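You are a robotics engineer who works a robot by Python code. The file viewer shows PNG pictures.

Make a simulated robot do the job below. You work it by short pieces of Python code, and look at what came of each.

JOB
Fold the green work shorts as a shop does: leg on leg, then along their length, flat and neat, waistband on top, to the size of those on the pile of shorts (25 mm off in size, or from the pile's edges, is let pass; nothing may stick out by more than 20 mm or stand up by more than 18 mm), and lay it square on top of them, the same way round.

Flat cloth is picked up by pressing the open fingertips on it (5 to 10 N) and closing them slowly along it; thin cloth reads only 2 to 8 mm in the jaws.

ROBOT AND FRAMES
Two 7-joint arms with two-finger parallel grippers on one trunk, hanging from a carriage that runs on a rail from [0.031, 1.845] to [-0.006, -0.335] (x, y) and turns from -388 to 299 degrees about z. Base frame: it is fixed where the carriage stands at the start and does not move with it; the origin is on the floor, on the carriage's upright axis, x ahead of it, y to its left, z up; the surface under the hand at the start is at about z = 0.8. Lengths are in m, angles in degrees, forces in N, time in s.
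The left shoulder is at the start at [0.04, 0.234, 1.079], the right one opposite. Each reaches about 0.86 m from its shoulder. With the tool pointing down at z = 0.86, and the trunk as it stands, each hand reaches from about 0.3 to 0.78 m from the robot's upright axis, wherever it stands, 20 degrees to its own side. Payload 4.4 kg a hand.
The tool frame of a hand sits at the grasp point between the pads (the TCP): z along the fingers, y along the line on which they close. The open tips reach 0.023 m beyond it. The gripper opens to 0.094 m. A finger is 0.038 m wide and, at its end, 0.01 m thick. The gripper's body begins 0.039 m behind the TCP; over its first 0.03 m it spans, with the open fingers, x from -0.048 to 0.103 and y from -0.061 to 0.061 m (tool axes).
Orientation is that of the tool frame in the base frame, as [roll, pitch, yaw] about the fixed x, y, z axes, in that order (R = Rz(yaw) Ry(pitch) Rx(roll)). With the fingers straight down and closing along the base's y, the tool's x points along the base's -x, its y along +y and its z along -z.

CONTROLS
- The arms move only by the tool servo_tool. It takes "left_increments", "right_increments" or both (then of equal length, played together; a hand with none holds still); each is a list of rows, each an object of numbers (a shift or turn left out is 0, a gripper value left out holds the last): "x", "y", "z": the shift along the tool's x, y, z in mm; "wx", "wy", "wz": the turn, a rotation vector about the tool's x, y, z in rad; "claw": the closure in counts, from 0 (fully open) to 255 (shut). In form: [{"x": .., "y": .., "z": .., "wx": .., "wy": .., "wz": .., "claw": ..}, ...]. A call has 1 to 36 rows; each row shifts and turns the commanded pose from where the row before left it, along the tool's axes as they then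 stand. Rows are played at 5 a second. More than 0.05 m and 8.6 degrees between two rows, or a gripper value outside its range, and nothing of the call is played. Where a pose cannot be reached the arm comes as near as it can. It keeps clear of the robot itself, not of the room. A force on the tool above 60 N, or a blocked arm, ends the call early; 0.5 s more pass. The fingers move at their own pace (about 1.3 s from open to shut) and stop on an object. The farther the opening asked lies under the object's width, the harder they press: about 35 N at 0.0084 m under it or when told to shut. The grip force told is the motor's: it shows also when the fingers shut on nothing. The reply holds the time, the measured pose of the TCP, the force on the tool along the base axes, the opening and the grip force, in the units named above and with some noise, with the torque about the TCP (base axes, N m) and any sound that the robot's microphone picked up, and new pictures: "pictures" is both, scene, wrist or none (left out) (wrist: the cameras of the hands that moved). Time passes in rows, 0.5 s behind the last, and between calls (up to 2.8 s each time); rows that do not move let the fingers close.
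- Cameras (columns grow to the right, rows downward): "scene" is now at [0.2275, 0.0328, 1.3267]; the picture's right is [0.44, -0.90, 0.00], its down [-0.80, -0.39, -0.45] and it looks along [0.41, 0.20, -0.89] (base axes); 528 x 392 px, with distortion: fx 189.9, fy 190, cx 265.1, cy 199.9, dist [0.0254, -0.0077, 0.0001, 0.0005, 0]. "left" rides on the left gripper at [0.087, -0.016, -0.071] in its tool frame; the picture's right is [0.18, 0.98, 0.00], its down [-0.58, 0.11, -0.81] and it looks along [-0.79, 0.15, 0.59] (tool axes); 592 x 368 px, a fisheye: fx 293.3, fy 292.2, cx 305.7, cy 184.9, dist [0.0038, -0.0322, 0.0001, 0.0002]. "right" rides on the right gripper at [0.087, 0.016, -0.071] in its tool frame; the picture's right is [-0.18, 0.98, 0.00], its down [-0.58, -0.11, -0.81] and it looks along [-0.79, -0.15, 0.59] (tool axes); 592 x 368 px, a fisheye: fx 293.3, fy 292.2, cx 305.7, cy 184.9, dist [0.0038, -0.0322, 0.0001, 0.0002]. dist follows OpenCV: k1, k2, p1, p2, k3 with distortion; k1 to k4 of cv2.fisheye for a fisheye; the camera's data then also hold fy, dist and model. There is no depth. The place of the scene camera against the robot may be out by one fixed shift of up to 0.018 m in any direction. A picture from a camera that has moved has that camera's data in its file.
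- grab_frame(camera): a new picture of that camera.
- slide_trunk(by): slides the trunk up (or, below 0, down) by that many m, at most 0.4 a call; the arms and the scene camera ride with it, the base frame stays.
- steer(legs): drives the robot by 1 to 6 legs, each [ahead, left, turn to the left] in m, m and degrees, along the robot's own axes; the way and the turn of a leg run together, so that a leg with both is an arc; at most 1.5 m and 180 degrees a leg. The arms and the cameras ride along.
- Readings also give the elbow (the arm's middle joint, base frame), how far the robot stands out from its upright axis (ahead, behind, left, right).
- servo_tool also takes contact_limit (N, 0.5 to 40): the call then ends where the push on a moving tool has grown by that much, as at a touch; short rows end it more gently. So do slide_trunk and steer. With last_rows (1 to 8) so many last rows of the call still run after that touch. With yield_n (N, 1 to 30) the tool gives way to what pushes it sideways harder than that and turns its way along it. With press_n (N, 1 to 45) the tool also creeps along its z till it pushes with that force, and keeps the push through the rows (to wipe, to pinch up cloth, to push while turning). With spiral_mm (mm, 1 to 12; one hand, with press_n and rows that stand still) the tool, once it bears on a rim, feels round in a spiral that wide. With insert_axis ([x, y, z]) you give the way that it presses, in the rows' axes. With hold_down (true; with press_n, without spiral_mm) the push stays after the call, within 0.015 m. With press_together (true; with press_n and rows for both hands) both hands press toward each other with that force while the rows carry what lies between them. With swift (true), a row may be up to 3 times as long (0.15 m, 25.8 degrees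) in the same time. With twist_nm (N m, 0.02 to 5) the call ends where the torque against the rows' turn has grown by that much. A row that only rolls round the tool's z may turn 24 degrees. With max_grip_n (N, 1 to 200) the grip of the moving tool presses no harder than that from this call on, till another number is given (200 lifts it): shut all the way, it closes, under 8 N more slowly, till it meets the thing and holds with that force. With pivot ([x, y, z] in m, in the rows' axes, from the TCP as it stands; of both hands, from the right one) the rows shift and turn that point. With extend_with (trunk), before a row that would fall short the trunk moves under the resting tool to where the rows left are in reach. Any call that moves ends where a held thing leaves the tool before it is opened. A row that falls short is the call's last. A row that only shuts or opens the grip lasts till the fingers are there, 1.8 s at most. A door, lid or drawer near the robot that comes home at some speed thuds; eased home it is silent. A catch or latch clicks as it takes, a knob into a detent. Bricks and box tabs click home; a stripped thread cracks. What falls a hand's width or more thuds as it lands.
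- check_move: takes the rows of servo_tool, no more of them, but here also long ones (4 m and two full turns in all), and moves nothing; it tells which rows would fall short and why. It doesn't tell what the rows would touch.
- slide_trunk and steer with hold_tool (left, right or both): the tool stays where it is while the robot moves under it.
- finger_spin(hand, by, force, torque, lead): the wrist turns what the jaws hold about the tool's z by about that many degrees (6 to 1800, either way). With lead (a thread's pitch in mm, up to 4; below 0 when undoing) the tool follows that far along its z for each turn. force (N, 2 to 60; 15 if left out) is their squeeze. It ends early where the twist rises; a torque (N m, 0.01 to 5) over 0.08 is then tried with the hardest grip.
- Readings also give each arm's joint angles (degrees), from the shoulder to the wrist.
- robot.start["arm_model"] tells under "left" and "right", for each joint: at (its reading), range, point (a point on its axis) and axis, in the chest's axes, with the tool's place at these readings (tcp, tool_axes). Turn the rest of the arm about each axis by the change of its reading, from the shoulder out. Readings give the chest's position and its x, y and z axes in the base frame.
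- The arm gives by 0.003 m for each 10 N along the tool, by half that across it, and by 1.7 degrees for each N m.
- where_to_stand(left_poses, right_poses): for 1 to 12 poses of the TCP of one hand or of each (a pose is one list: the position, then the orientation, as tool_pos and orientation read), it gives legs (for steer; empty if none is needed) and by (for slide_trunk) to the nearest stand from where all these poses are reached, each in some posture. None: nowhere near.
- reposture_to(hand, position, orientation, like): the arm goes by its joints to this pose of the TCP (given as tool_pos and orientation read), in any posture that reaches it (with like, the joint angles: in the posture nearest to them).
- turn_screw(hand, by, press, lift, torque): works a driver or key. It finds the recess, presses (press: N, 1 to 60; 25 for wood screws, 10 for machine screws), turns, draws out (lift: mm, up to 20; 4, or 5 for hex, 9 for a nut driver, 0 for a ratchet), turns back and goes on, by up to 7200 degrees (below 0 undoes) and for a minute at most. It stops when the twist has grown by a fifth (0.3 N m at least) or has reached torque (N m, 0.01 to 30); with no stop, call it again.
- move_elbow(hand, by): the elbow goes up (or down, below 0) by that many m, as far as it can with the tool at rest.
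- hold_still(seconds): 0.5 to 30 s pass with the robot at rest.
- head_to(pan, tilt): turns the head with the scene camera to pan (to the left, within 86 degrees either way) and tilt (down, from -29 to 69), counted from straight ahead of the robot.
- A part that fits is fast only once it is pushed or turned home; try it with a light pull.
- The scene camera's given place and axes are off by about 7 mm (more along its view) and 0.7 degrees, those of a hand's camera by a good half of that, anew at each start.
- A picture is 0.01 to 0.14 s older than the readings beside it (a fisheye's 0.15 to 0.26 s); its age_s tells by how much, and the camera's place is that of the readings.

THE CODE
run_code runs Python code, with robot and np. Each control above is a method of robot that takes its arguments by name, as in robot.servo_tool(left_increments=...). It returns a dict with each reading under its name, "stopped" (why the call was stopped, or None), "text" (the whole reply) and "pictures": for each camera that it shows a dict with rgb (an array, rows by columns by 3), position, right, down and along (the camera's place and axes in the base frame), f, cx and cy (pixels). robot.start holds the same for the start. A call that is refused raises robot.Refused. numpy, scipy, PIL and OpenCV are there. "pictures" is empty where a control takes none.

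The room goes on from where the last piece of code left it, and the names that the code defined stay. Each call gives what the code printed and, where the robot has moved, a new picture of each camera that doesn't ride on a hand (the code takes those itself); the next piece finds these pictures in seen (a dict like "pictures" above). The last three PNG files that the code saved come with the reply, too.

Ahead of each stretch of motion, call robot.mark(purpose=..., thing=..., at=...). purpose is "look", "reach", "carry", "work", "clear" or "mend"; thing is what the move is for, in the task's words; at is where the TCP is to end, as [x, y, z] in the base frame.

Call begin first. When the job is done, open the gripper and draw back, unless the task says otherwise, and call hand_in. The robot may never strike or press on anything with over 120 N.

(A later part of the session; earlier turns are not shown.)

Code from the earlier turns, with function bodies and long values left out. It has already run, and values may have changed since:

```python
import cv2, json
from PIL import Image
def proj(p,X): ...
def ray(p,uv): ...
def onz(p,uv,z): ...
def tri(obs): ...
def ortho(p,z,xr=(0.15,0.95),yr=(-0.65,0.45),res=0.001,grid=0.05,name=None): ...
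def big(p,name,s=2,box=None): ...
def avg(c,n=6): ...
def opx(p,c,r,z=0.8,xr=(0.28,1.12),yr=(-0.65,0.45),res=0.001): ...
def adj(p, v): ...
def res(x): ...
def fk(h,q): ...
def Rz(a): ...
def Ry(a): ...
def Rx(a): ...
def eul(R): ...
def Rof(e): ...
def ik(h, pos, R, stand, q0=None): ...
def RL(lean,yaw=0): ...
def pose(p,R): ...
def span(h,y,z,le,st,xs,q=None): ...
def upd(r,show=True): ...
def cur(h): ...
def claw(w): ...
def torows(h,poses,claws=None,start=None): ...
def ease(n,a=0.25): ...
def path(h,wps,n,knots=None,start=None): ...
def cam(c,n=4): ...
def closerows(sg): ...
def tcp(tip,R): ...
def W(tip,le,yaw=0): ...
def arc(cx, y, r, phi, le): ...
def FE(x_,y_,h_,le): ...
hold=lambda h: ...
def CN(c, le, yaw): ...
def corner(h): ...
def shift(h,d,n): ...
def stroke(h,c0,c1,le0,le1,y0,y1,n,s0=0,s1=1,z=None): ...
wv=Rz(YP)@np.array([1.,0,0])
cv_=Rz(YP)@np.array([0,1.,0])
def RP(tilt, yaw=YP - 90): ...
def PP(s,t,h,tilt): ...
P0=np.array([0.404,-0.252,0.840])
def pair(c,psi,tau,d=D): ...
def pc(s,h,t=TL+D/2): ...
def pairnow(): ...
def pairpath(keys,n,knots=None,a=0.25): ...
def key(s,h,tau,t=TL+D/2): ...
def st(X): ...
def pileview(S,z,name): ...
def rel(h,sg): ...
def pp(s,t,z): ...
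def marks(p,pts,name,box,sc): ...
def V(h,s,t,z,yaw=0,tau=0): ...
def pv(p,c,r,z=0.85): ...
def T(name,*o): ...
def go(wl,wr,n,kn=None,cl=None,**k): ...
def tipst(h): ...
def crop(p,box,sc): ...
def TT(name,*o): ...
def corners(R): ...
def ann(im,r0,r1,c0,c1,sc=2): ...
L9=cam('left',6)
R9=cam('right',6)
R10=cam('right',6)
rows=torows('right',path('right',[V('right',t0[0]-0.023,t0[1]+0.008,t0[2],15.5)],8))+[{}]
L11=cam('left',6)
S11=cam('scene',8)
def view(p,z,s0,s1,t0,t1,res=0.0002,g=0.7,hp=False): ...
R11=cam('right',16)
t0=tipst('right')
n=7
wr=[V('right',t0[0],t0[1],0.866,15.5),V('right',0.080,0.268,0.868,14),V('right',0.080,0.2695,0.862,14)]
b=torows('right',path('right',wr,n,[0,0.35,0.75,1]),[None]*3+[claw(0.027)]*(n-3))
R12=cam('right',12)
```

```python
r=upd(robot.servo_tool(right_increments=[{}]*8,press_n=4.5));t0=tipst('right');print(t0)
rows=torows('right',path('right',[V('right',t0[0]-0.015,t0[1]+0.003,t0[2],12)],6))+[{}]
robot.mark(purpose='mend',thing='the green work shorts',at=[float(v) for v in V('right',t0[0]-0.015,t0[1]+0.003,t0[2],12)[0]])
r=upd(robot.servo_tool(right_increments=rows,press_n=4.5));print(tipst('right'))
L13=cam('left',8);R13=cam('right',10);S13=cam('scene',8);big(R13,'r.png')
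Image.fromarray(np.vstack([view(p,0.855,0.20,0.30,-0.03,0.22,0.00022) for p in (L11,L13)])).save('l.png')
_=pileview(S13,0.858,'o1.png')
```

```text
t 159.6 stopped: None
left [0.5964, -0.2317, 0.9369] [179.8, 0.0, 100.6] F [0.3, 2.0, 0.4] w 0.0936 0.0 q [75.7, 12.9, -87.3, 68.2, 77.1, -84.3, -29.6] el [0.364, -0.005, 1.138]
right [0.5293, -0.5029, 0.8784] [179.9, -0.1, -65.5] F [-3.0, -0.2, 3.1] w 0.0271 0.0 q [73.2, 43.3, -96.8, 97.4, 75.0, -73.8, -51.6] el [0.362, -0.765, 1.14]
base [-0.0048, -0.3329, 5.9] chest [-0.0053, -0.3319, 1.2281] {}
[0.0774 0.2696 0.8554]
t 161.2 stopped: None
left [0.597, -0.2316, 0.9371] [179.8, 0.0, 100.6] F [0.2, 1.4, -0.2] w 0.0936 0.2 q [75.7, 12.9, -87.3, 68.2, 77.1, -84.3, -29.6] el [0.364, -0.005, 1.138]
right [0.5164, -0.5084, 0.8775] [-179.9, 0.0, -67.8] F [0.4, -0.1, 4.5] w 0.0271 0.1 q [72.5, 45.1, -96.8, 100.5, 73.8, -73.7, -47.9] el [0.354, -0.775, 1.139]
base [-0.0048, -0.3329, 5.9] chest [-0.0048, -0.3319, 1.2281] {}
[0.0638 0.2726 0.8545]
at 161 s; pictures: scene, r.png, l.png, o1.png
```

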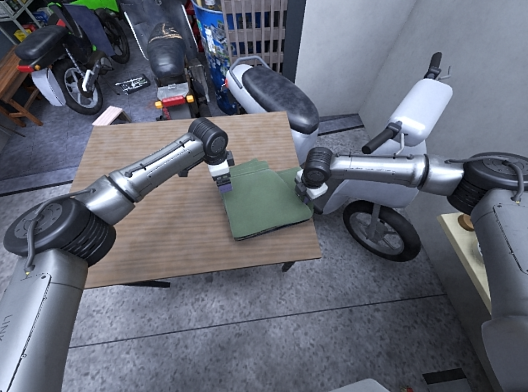

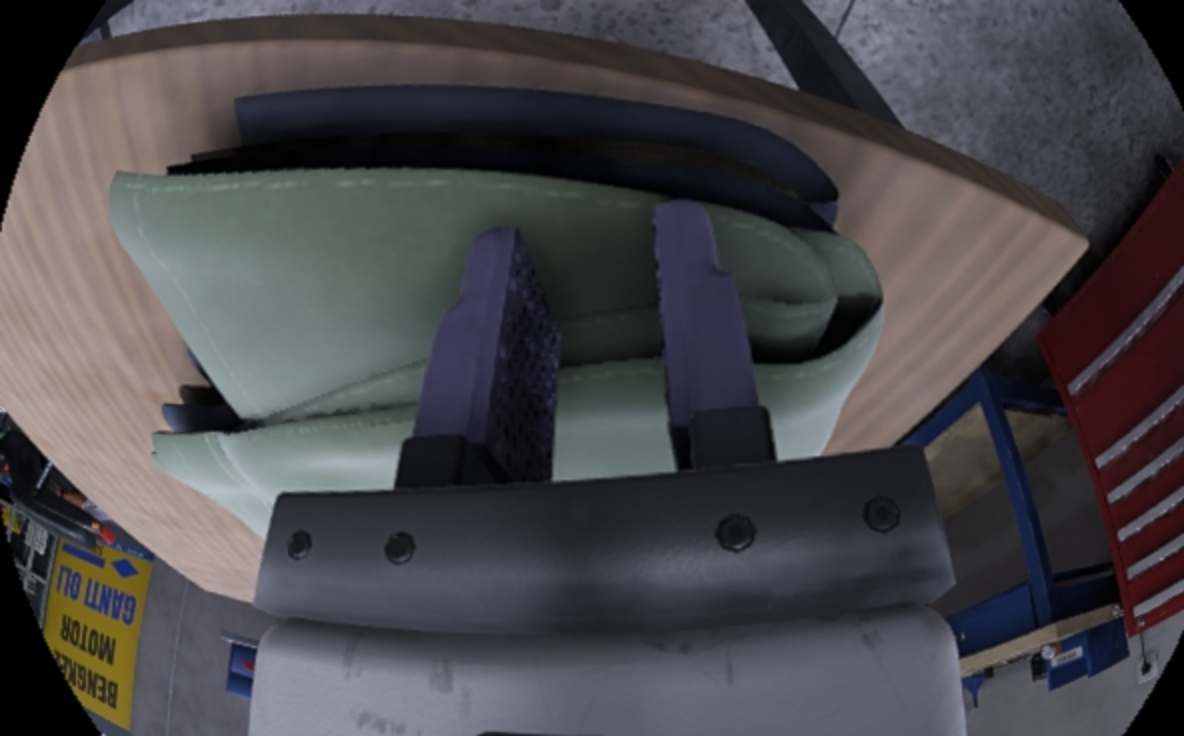

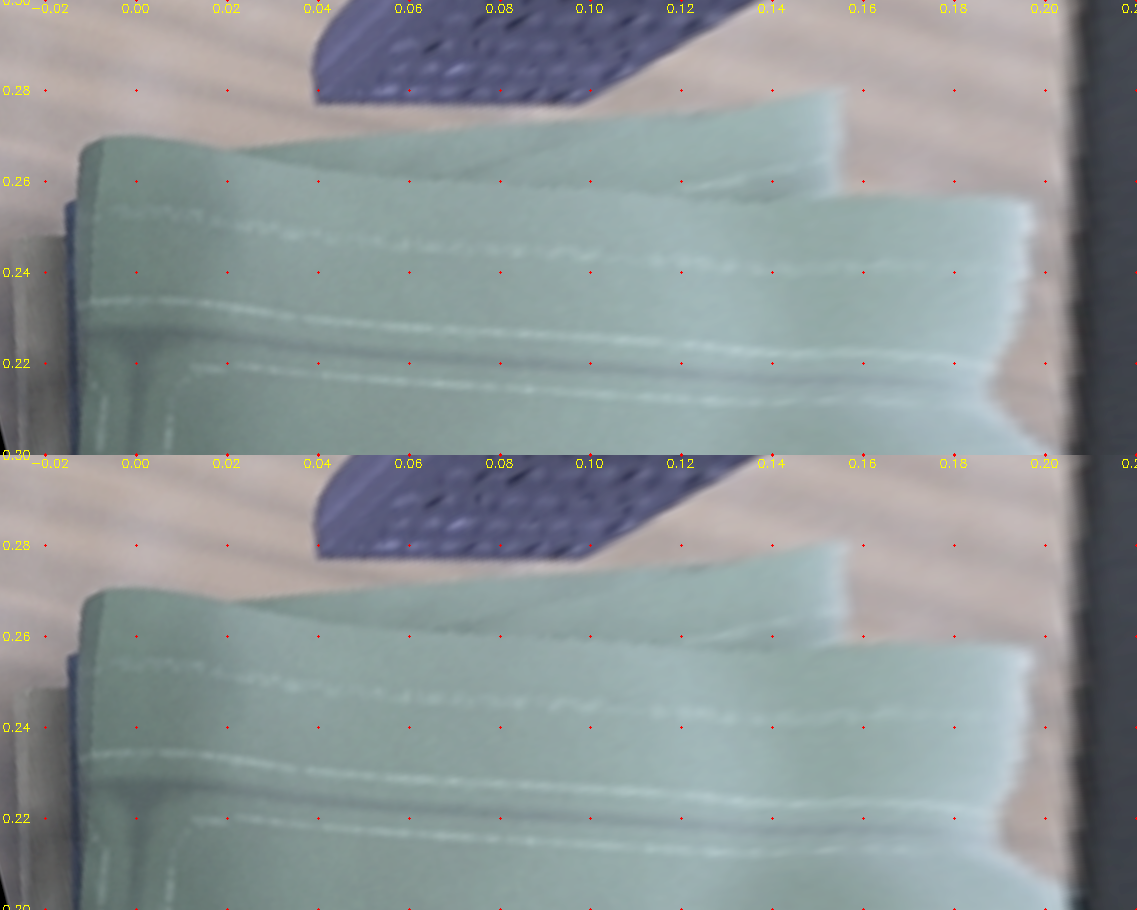

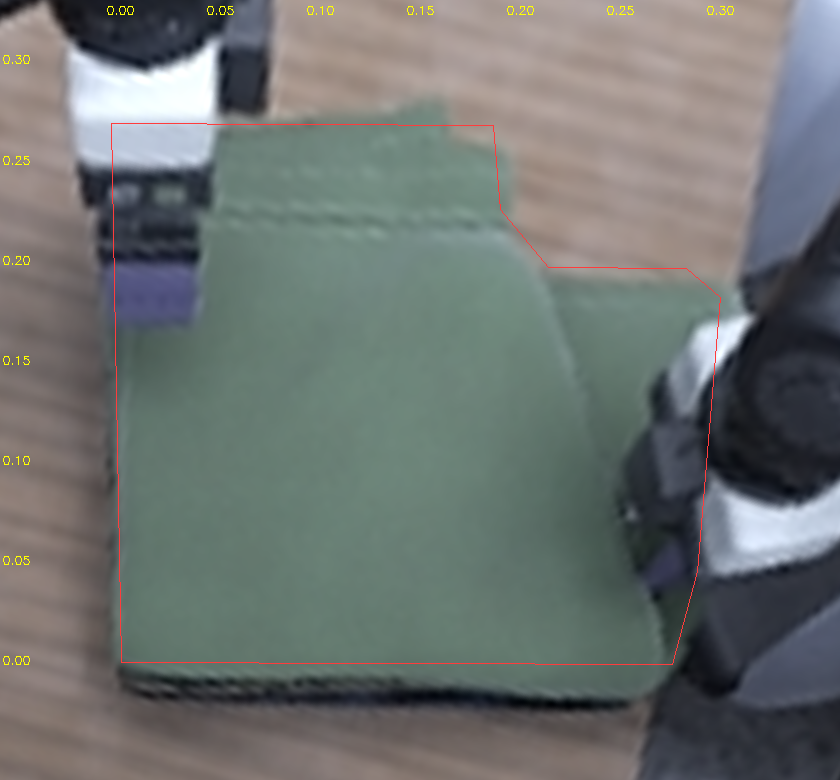

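```python
t0=tipst('right')
robot.mark(purpose='mend',thing='the green work shorts',at=[float(v) for v in V('right',0.249,0.168,0.855)[0]])
n=14
wl=[V('left',0.22,0.027,0.905),V('left',0.236,0.035,0.885),V('left',0.238,0.036,0.859)]
wr=[V('right',t0[0],t0[1],0.882,11),V('right',0.15,0.22,0.897,5),V('right',0.225,0.171,0.885),V('right',0.230,0.168,0.857)]
a=torows('left',path('left',wl,n,[0,0.4,0.8,1]),[claw(0.003)]*n);b=torows('right',path('right',wr,n),[None]*3+[claw(0.003)]*(n-3))
c=robot.check_move(left_increments=a,right_increments=b);print(c['text'])
if c['text'].startswith('every'):
    r=upd(robot.servo_tool(left_increments=a,right_increments=b))
    r=upd(robot.servo_tool(left_increments=[{}]*5,right_increments=[{}]*5,press_n=5))
    print(tipst('left'),tipst('right'))
    L14=cam('left',4);R14=cam('right',4);S14=cam('scene',8);big(L14,'l.png');big(R14,'r.png');_=pileview(S14,0.858,'o1.png')
```

```text
every row is in reach
t 164.4 stopped: None
left [0.6441, -0.2445, 0.8817] [-179.9, 0.4, 100.6] F [-0.5, 0.8, 1.4] w 0.0029 0.1 q [72.1, 0.9, -86.6, 41.6, 76.0, -78.5, -43.9] el [0.368, -0.083, 1.115]
right [0.6586, -0.3746, 0.8779] [179.9, -0.1, -79.2] F [-2.7, -1.1, 4.3] w 0.0022 0.0 q [73.5, 13.4, -91.3, 52.2, 80.2, -76.4, -54.6] el [0.419, -0.58, 1.123]
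base [-0.0048, -0.3329, 5.9] chest [-0.0054, -0.3319, 1.2288] {}
t 165.8 stopped: None
left [0.6442, -0.2445, 0.8786] [-179.9, 0.4, 100.6] F [-1.9, 2.5, 4.4] w 0.0029 0.1 q [71.8, 0.7, -86.6, 41.0, 75.9, -78.2, -44.1] el [0.368, -0.084, 1.114]
right [0.6587, -0.3746, 0.8776] [179.9, -0.1, -79.3] F [-2.6, -1.2, 4.9] w 0.0022 0.1 q [73.5, 13.4, -91.3, 52.3, 80.1, -76.3, -54.5] el [0.419, -0.58, 1.122]
base [-0.0048, -0.3329, 5.9] chest [-0.0052, -0.3319, 1.2288] {}
[0.2375 0.0366 0.8556] [0.2281 0.167  0.8546]
at 166 s; pictures: scene, l.png, r.png, o1.png
```

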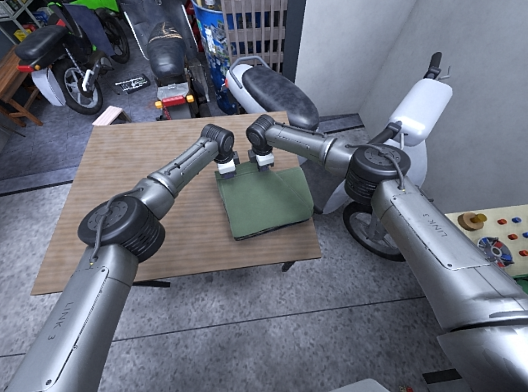

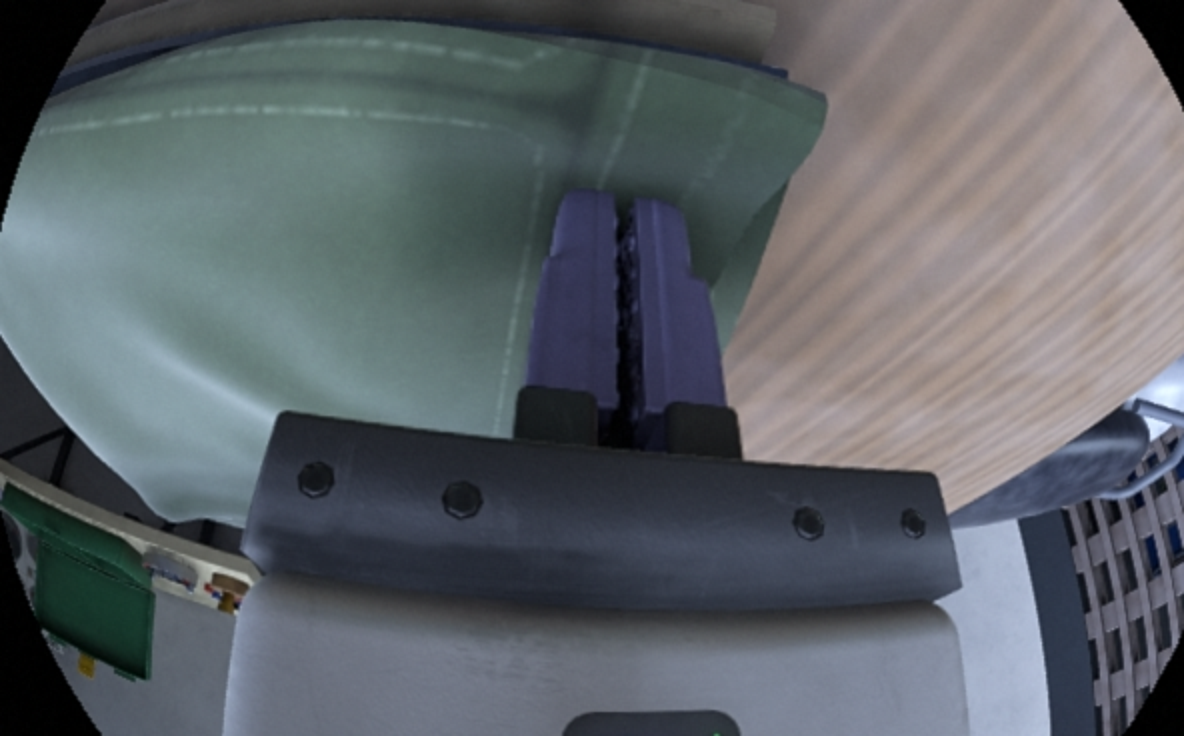

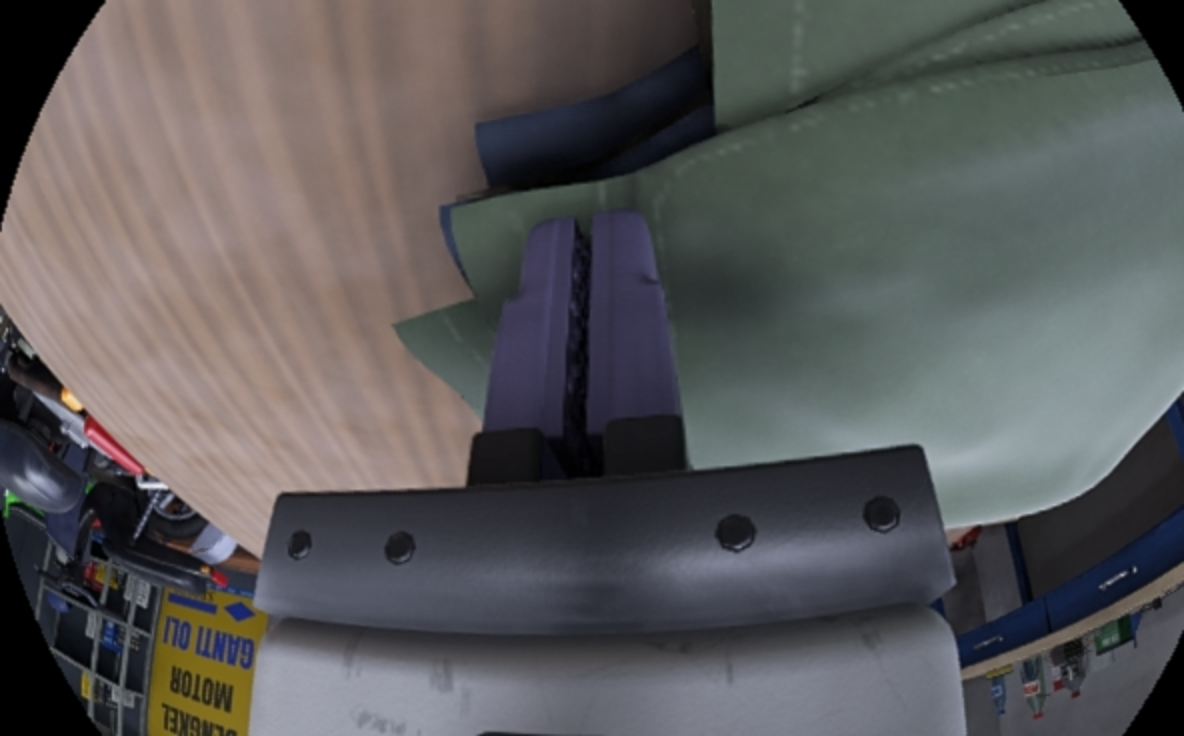

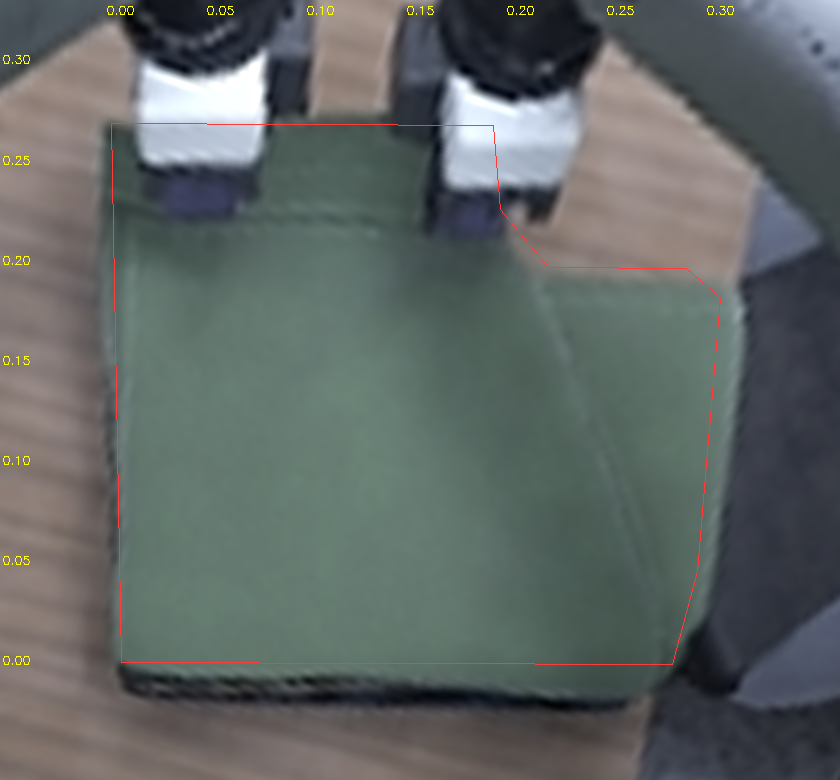

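```python
import inspect
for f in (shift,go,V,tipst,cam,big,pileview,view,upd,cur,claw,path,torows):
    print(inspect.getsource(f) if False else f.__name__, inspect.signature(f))
print(tipst('left'),tipst('right'))
p=cam('scene',4)
big(p,'scene_now')
pileview(p,0.858,'pv_now')
```

```text
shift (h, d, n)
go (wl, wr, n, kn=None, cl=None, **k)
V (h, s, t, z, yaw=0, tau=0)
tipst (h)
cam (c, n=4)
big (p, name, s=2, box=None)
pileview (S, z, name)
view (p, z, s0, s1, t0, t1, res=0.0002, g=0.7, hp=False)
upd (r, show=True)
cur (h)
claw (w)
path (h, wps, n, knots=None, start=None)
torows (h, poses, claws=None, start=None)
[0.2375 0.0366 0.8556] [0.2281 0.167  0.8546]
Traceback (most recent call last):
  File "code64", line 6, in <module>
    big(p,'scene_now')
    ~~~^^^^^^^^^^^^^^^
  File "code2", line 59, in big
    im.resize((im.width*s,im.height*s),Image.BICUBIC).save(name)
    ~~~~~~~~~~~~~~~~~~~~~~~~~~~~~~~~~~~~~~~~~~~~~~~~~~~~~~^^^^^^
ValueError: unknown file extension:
at 166 s; pictures: none, as the robot has not moved
```

```python
p=cam('scene',4)
big(p,'scene_now.png')
pileview(p,0.858,'pv_now.png')
pl=cam('left',3); pr=cam('right',3)
from PIL import Image
im=np.vstack([pl['rgb'],pr['rgb']]).astype(np.uint8)
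Image.fromarray(im).resize((im.shape[1]*2,im.shape[0]*2),Image.BICUBIC).save('hands.png')
```

```text
at 166 s; pictures: scene_now.png, pv_now.png, hands.png
```

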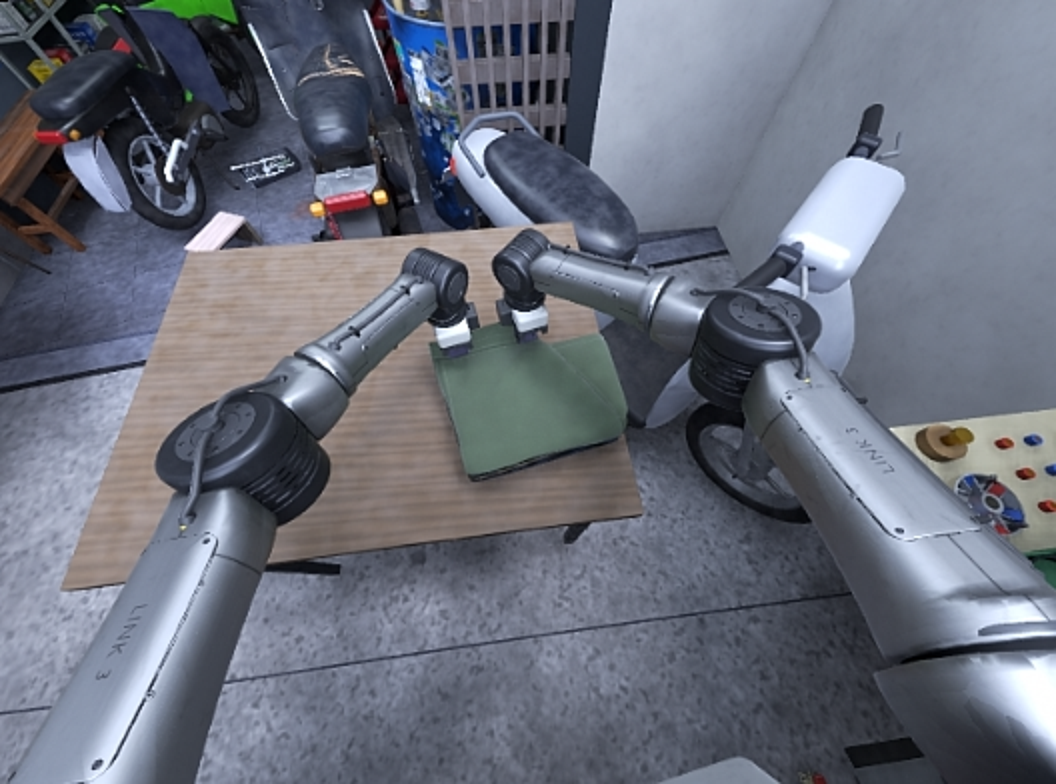

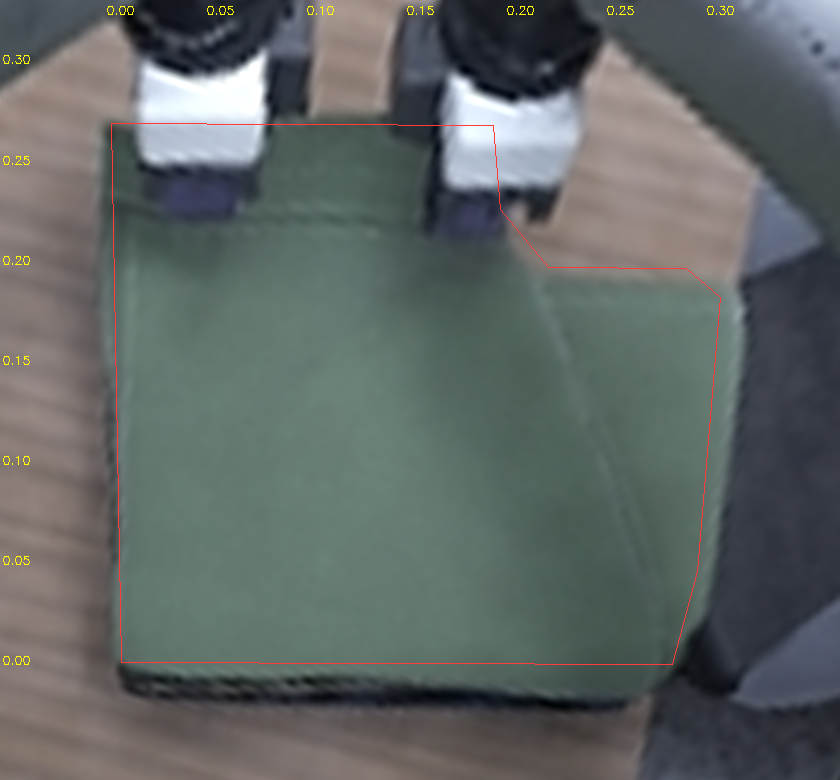

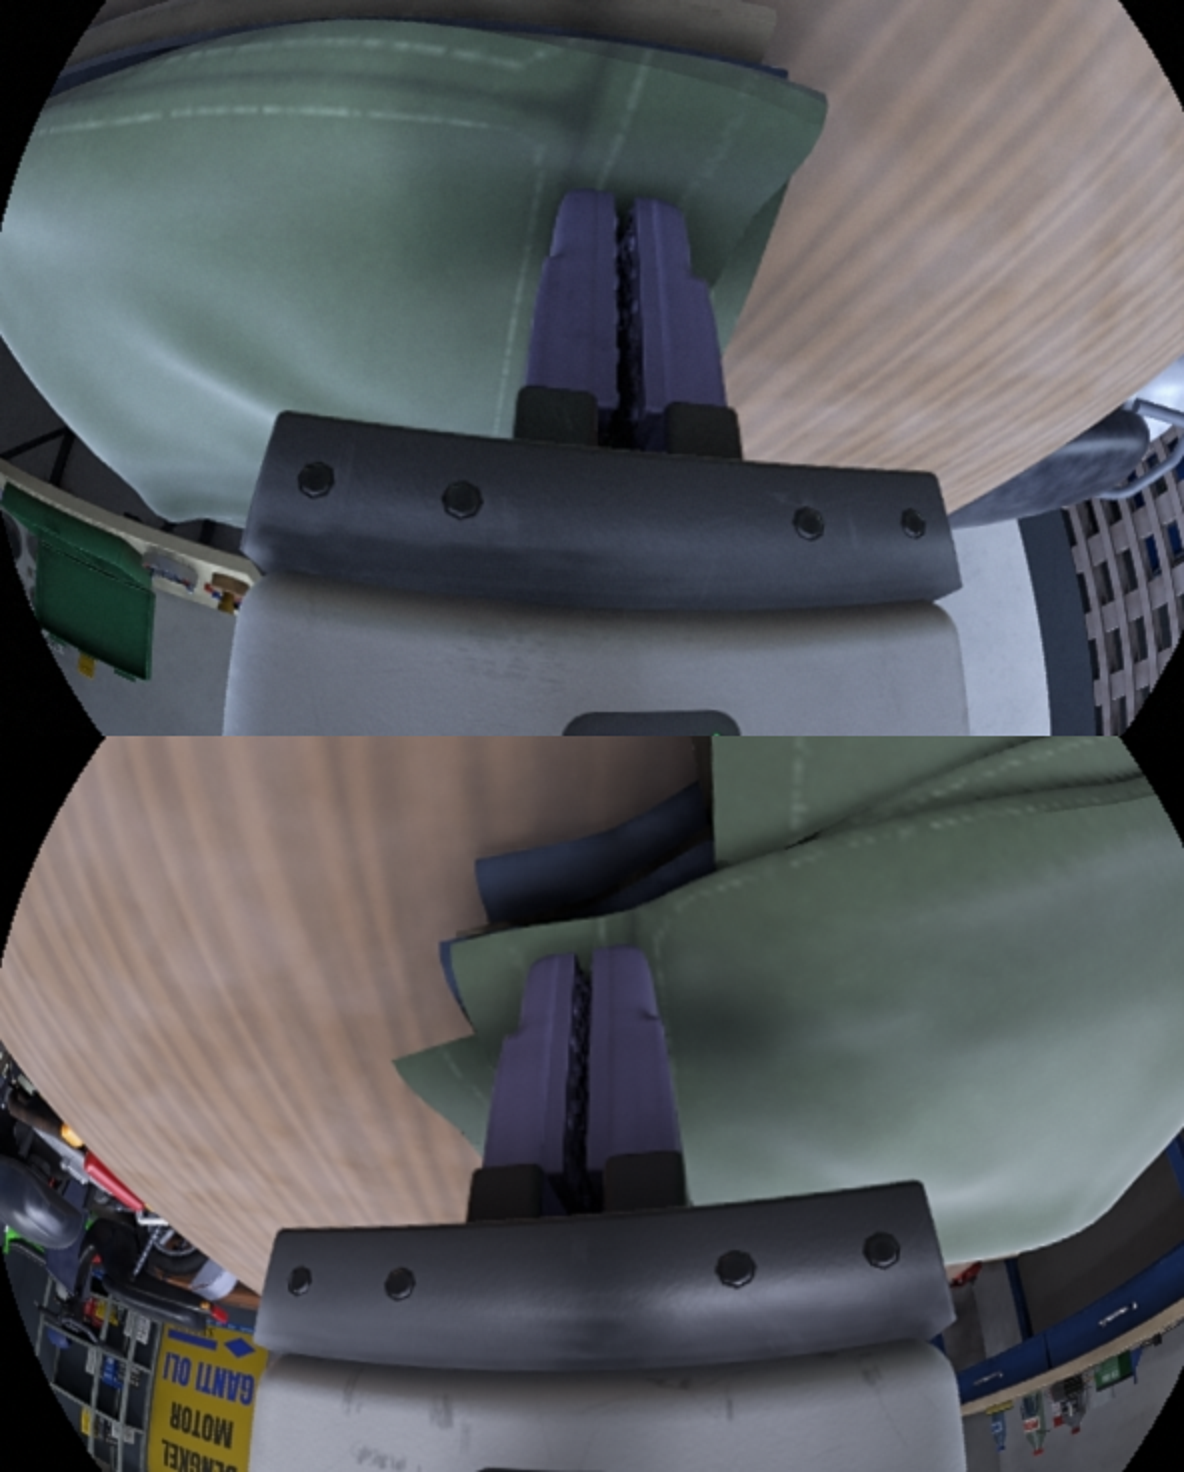

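```python
robot.mark(purpose='work',thing='the green work shorts',at=[float(x) for x in pp(0.247,0.167,0.878)])
rl=shift('left',wv*0.005,5); rr=shift('right',wv*0.011,5)
print(rl[0],rr[0])
r=robot.servo_tool(left_increments=rl,right_increments=rr,press_n=5)
upd(r)
print(tipst('left'),tipst('right'))
p=cam('scene',4)
pileview(p,0.858,'pv_now.png')
pl2=cam('left',3); pr2=cam('right',3)
im=np.vstack([pl2['rgb'],pr2['rgb']]).astype(np.uint8)
Image.fromarray(im).resize((im.shape[1]*2,im.shape[0]*2),Image.BICUBIC).save('hands.png')
```

```text
{'x': -0.0017452858334771552, 'y': 0.9999969750950088, 'z': -0.0017331411345423182} {'x': 0.007679421417049939, 'y': -2.199983269469653, 'z': -0.003826295900040564}
t 167.4 stopped: None
left [0.6484, -0.2437, 0.8785] [-179.8, 0.4, 100.6] F [-2.0, 0.3, 4.8] w 0.0029 0.0 q [71.9, -0.4, -86.3, 38.4, 76.1, -78.1, -45.7] el [0.368, -0.092, 1.115]
right [0.6692, -0.373, 0.8773] [179.8, -0.1, -79.3] F [-4.7, -0.5, 5.1] w 0.0022 0.1 q [73.5, 11.1, -90.7, 47.1, 80.6, -76.4, -57.6] el [0.419, -0.565, 1.122]
base [-0.0048, -0.3329, 5.9] chest [-0.0054, -0.3319, 1.2287] {}
[0.2417 0.0365 0.8555] [0.2386 0.1673 0.8543]
at 168 s; pictures: scene, pv_now.png, hands.png
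```

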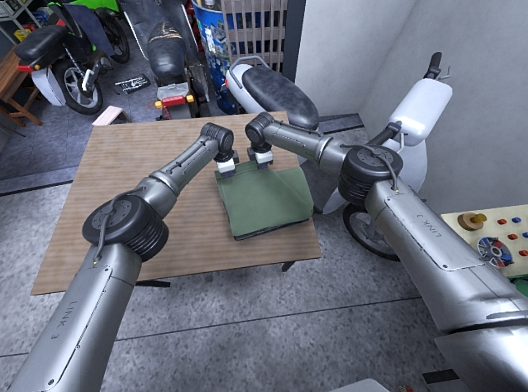

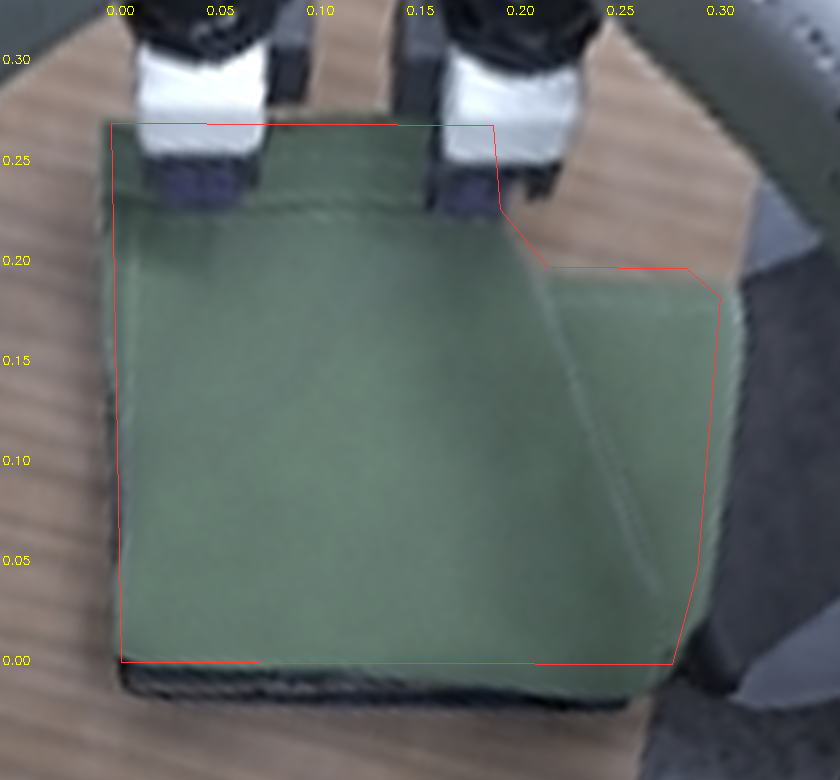

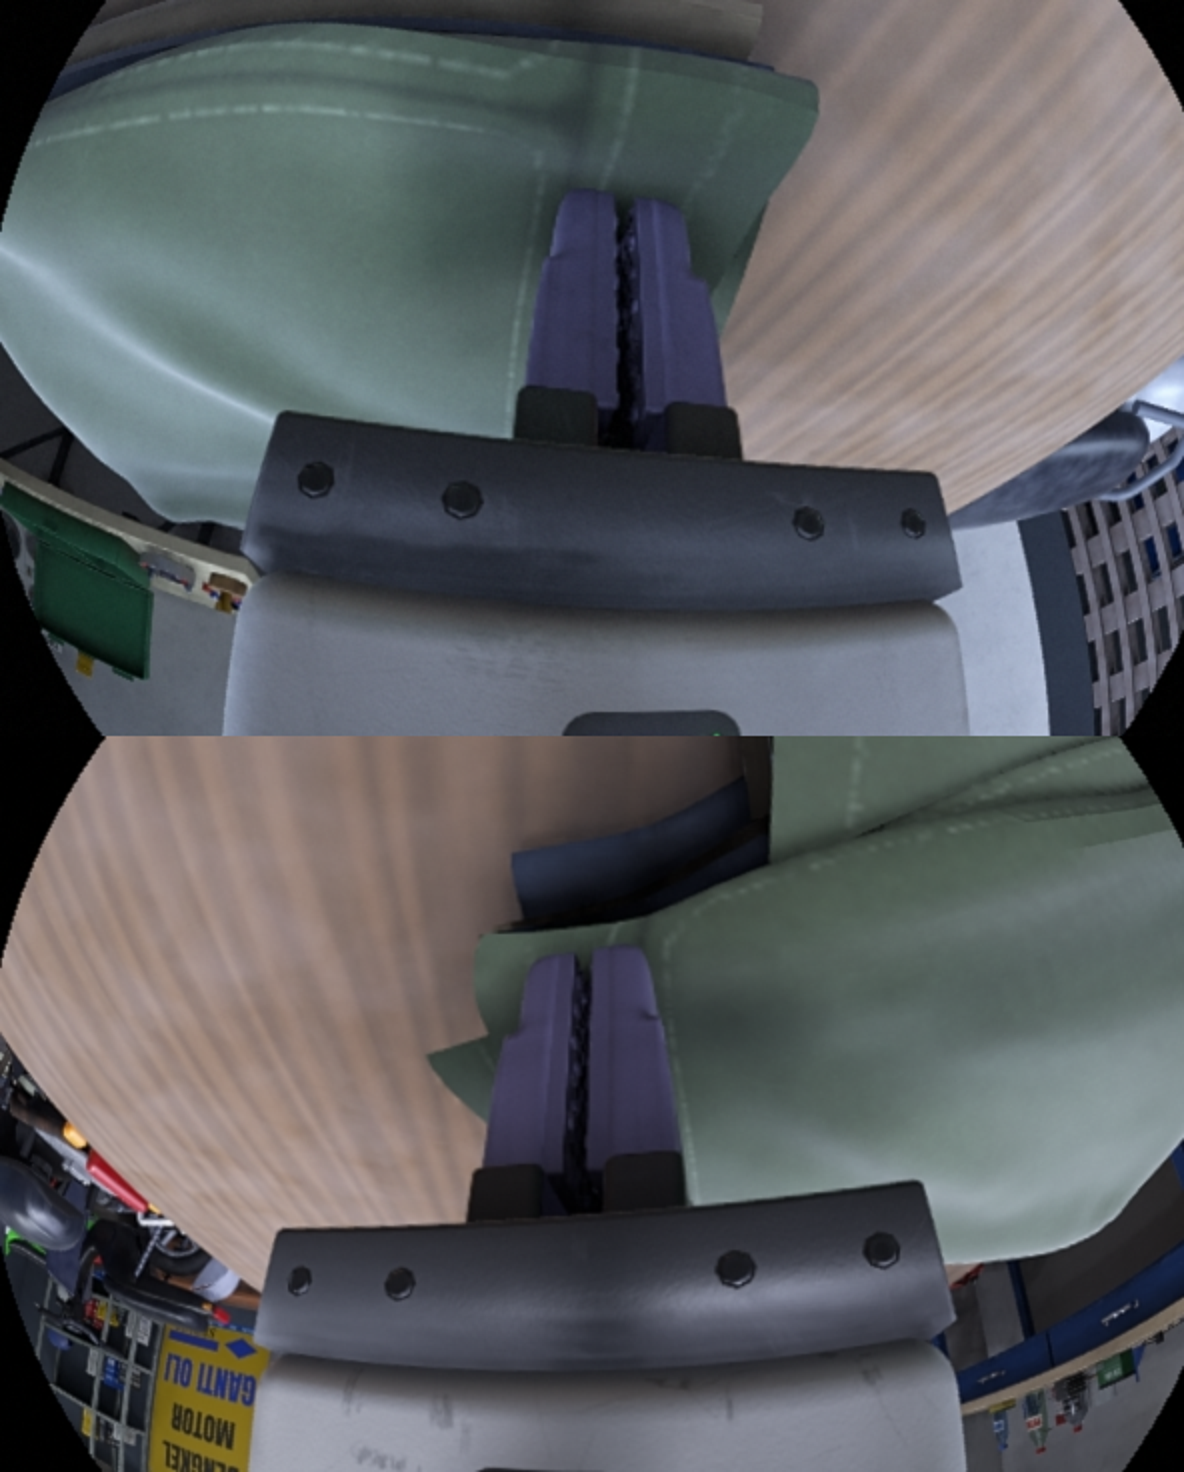

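```python
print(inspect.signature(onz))
def pos(p,uv,z): 
    X=onz(p,uv,z); return np.round(st(X),4)
for nm,p_,A,B,S in (('before',pr,(450/2,(942-736)/2),(393/2,(1061-736)/2),(598/2,(920-736)/2)),('after',pr2,(481/2,(934-736)/2),(427/2,(1055-736)/2),(618/2,(922-736)/2))):
    print(nm,'A',pos(p_,A,0.855),'B',pos(p_,B,0.853),'stitch',pos(p_,S,0.855))
for nm,p_,A,S in (('before',pl,(827/2,95/2),(645/2,60/2)),('after',pl2,(818/2,88/2),(635/2,55/2))):
    print(nm,'L corner',pos(p_,A,0.856),'stitch',pos(p_,S,0.856))
a=view(pr,0.855,0.17,0.31,0.10,0.25); b=view(pr2,0.855,0.17,0.31,0.10,0.25)
print(type(a))
```

```text
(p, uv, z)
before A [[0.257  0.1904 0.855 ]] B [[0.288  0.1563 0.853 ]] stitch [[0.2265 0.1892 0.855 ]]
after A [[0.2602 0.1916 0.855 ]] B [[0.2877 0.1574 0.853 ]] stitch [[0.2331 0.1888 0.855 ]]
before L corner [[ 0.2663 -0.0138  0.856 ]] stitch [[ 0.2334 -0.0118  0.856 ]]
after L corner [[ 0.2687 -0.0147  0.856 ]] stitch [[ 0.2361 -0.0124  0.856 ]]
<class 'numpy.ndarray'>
at 168 s; pictures: none, as the robot has not moved
```

```python
robot.mark(purpose='work',thing='the green work shorts',at=[float(x) for x in pp(0.250,0.167,0.878)])
rl=shift('left',wv*0.005,6); rr=shift('right',wv*0.011,6)
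r=robot.servo_tool(left_increments=rl,right_increments=rr,press_n=5)
upd(r)
print(tipst('left'),tipst('right'))
p=cam('scene',4)
pileview(p,0.858,'pv_now.png')
pl3=cam('left',3); pr3=cam('right',3)
im=np.vstack([pl3['rgb'],pr3['rgb']]).astype(np.uint8)
Image.fromarray(im).resize((im.shape[1]*2,im.shape[0]*2),Image.BICUBIC).save('hands.png')
```

```text
t 169.1 stopped: None
left [0.6528, -0.2428, 0.8783] [-179.8, 0.4, 100.6] F [-3.2, 0.6, 4.0] w 0.0029 0.2 q [72.0, -1.6, -86.0, 35.5, 76.3, -77.9, -47.5] el [0.369, -0.099, 1.115]
right [0.6795, -0.3716, 0.8771] [179.8, -0.1, -79.3] F [-5.5, -1.1, 4.9] w 0.0022 0.3 q [73.5, 8.7, -90.1, 41.6, 80.9, -76.3, -60.8] el [0.419, -0.55, 1.122]
base [-0.0048, -0.3329, 5.9] chest [-0.0054, -0.3319, 1.2287] {}
[0.2462 0.0365 0.8553] [0.249  0.1678 0.8541]
at 169 s; pictures: scene, pv_now.png, hands.png
```

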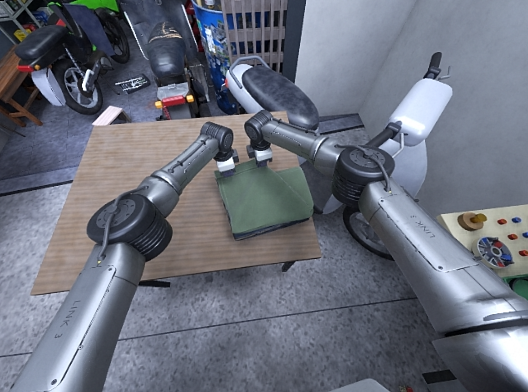

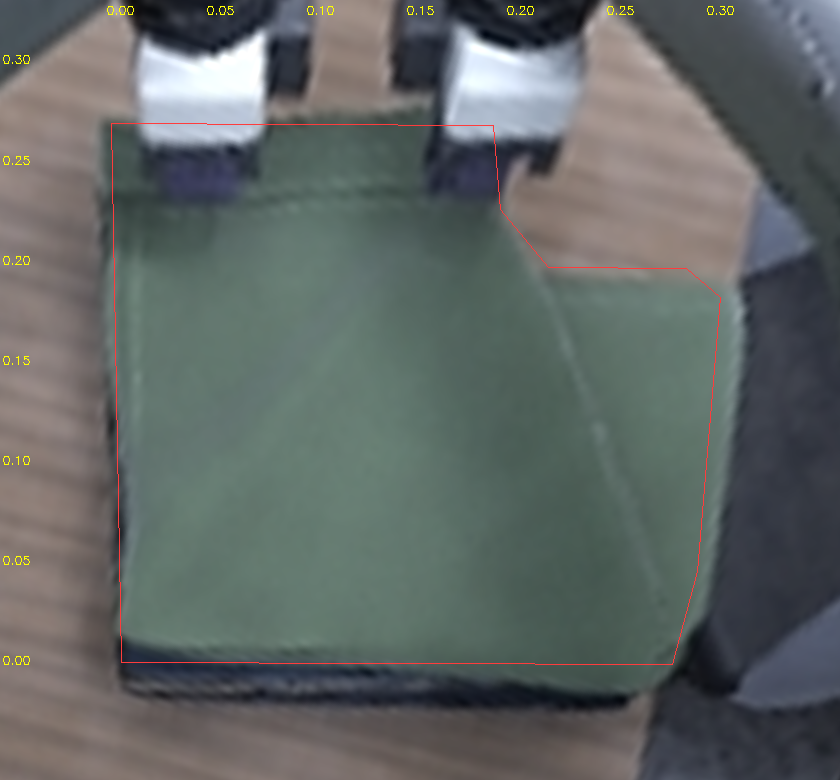

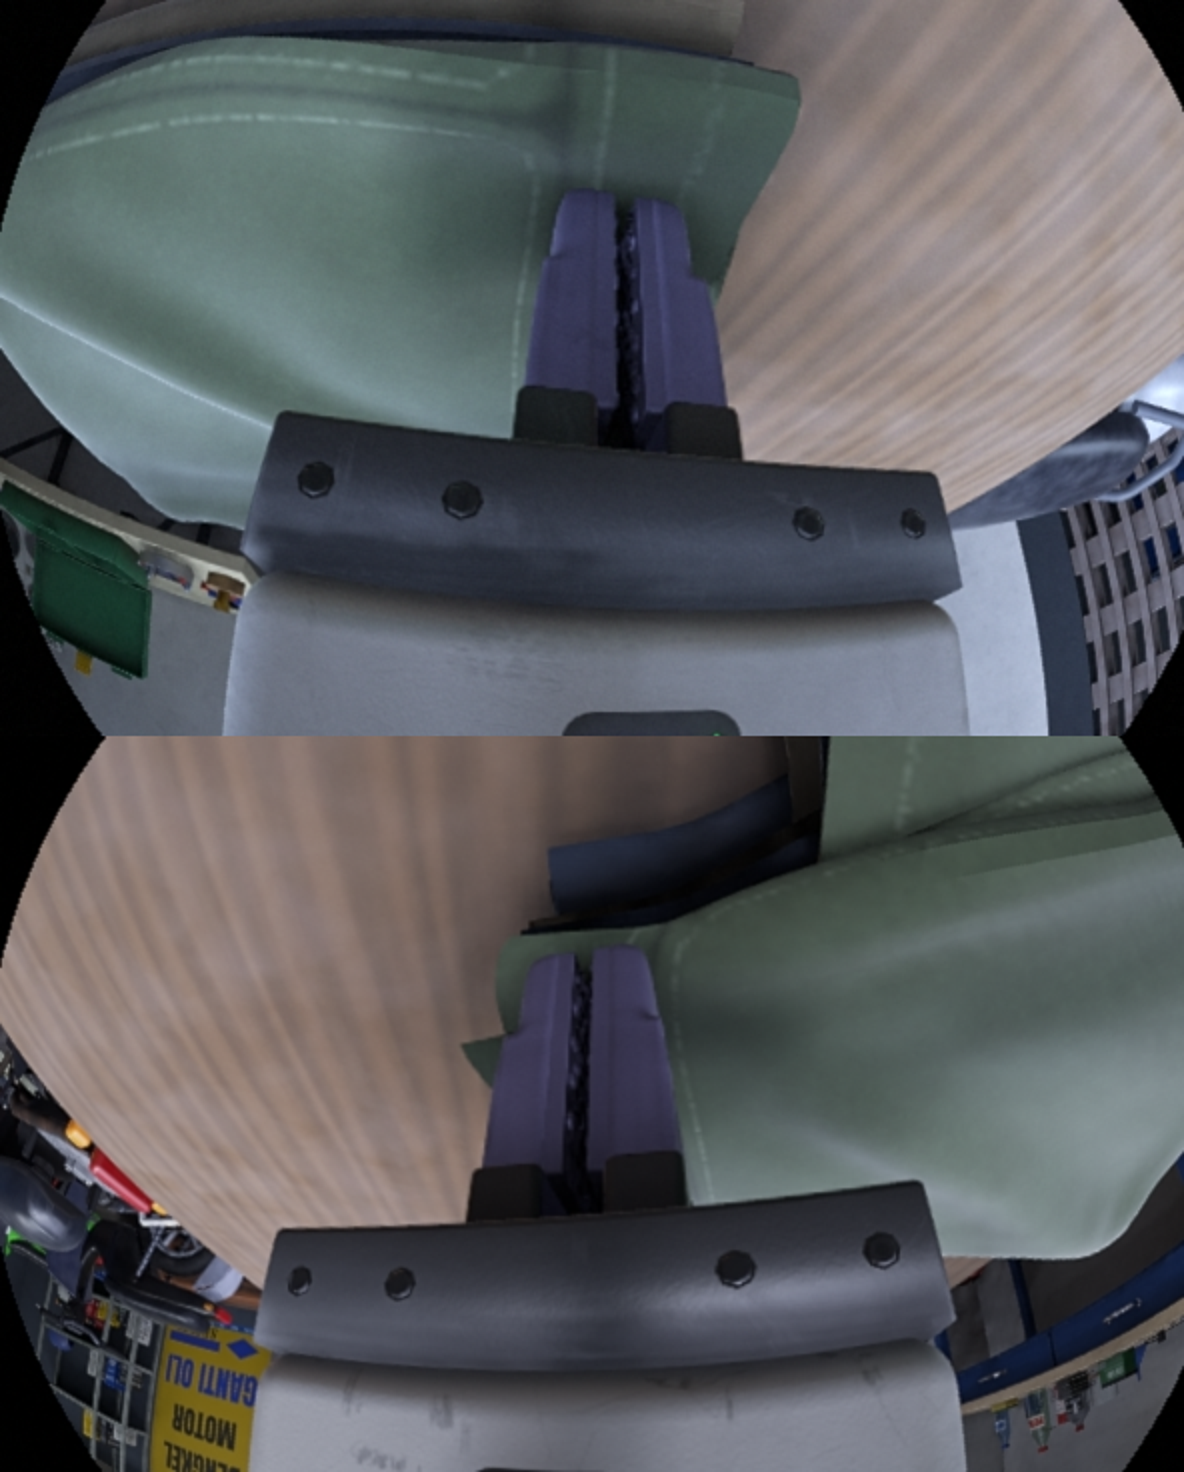

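```python
robot.mark(purpose='reach',thing='the green work shorts',at=[float(x) for x in pp(0.05,0.245,0.923)])
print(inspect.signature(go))
wl=[V('left',0.246,0.0365,0.875),V('left',0.22,0.03,0.905),V('left',0.15,0.02,0.915)]
wr=[V('right',0.249,0.168,0.875),V('right',0.22,0.19,0.905),V('right',0.15,0.225,0.915)]
r=go(wl,wr,9)
print(tipst('left'),tipst('right'))
p=cam('scene',4)
pileview(p,0.858,'pv_now.png')
pl4=cam('left',3); pr4=cam('right',3)
im=np.vstack([pl4['rgb'],pr4['rgb']]).astype(np.uint8)
Image.fromarray(im).resize((im.shape[1]*2,im.shape[0]*2),Image.BICUBIC).save('hands.png')
```

```text
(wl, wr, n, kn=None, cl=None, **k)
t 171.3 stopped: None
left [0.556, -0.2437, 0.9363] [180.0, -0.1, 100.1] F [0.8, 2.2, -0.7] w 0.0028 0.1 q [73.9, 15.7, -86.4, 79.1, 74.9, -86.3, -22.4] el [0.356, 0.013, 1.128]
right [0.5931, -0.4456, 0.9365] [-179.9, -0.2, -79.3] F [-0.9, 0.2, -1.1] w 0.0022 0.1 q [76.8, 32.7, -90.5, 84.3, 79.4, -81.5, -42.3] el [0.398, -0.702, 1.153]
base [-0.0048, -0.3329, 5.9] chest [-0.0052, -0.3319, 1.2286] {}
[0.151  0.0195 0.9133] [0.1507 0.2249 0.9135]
at 171 s; pictures: scene, pv_now.png, hands.png
```

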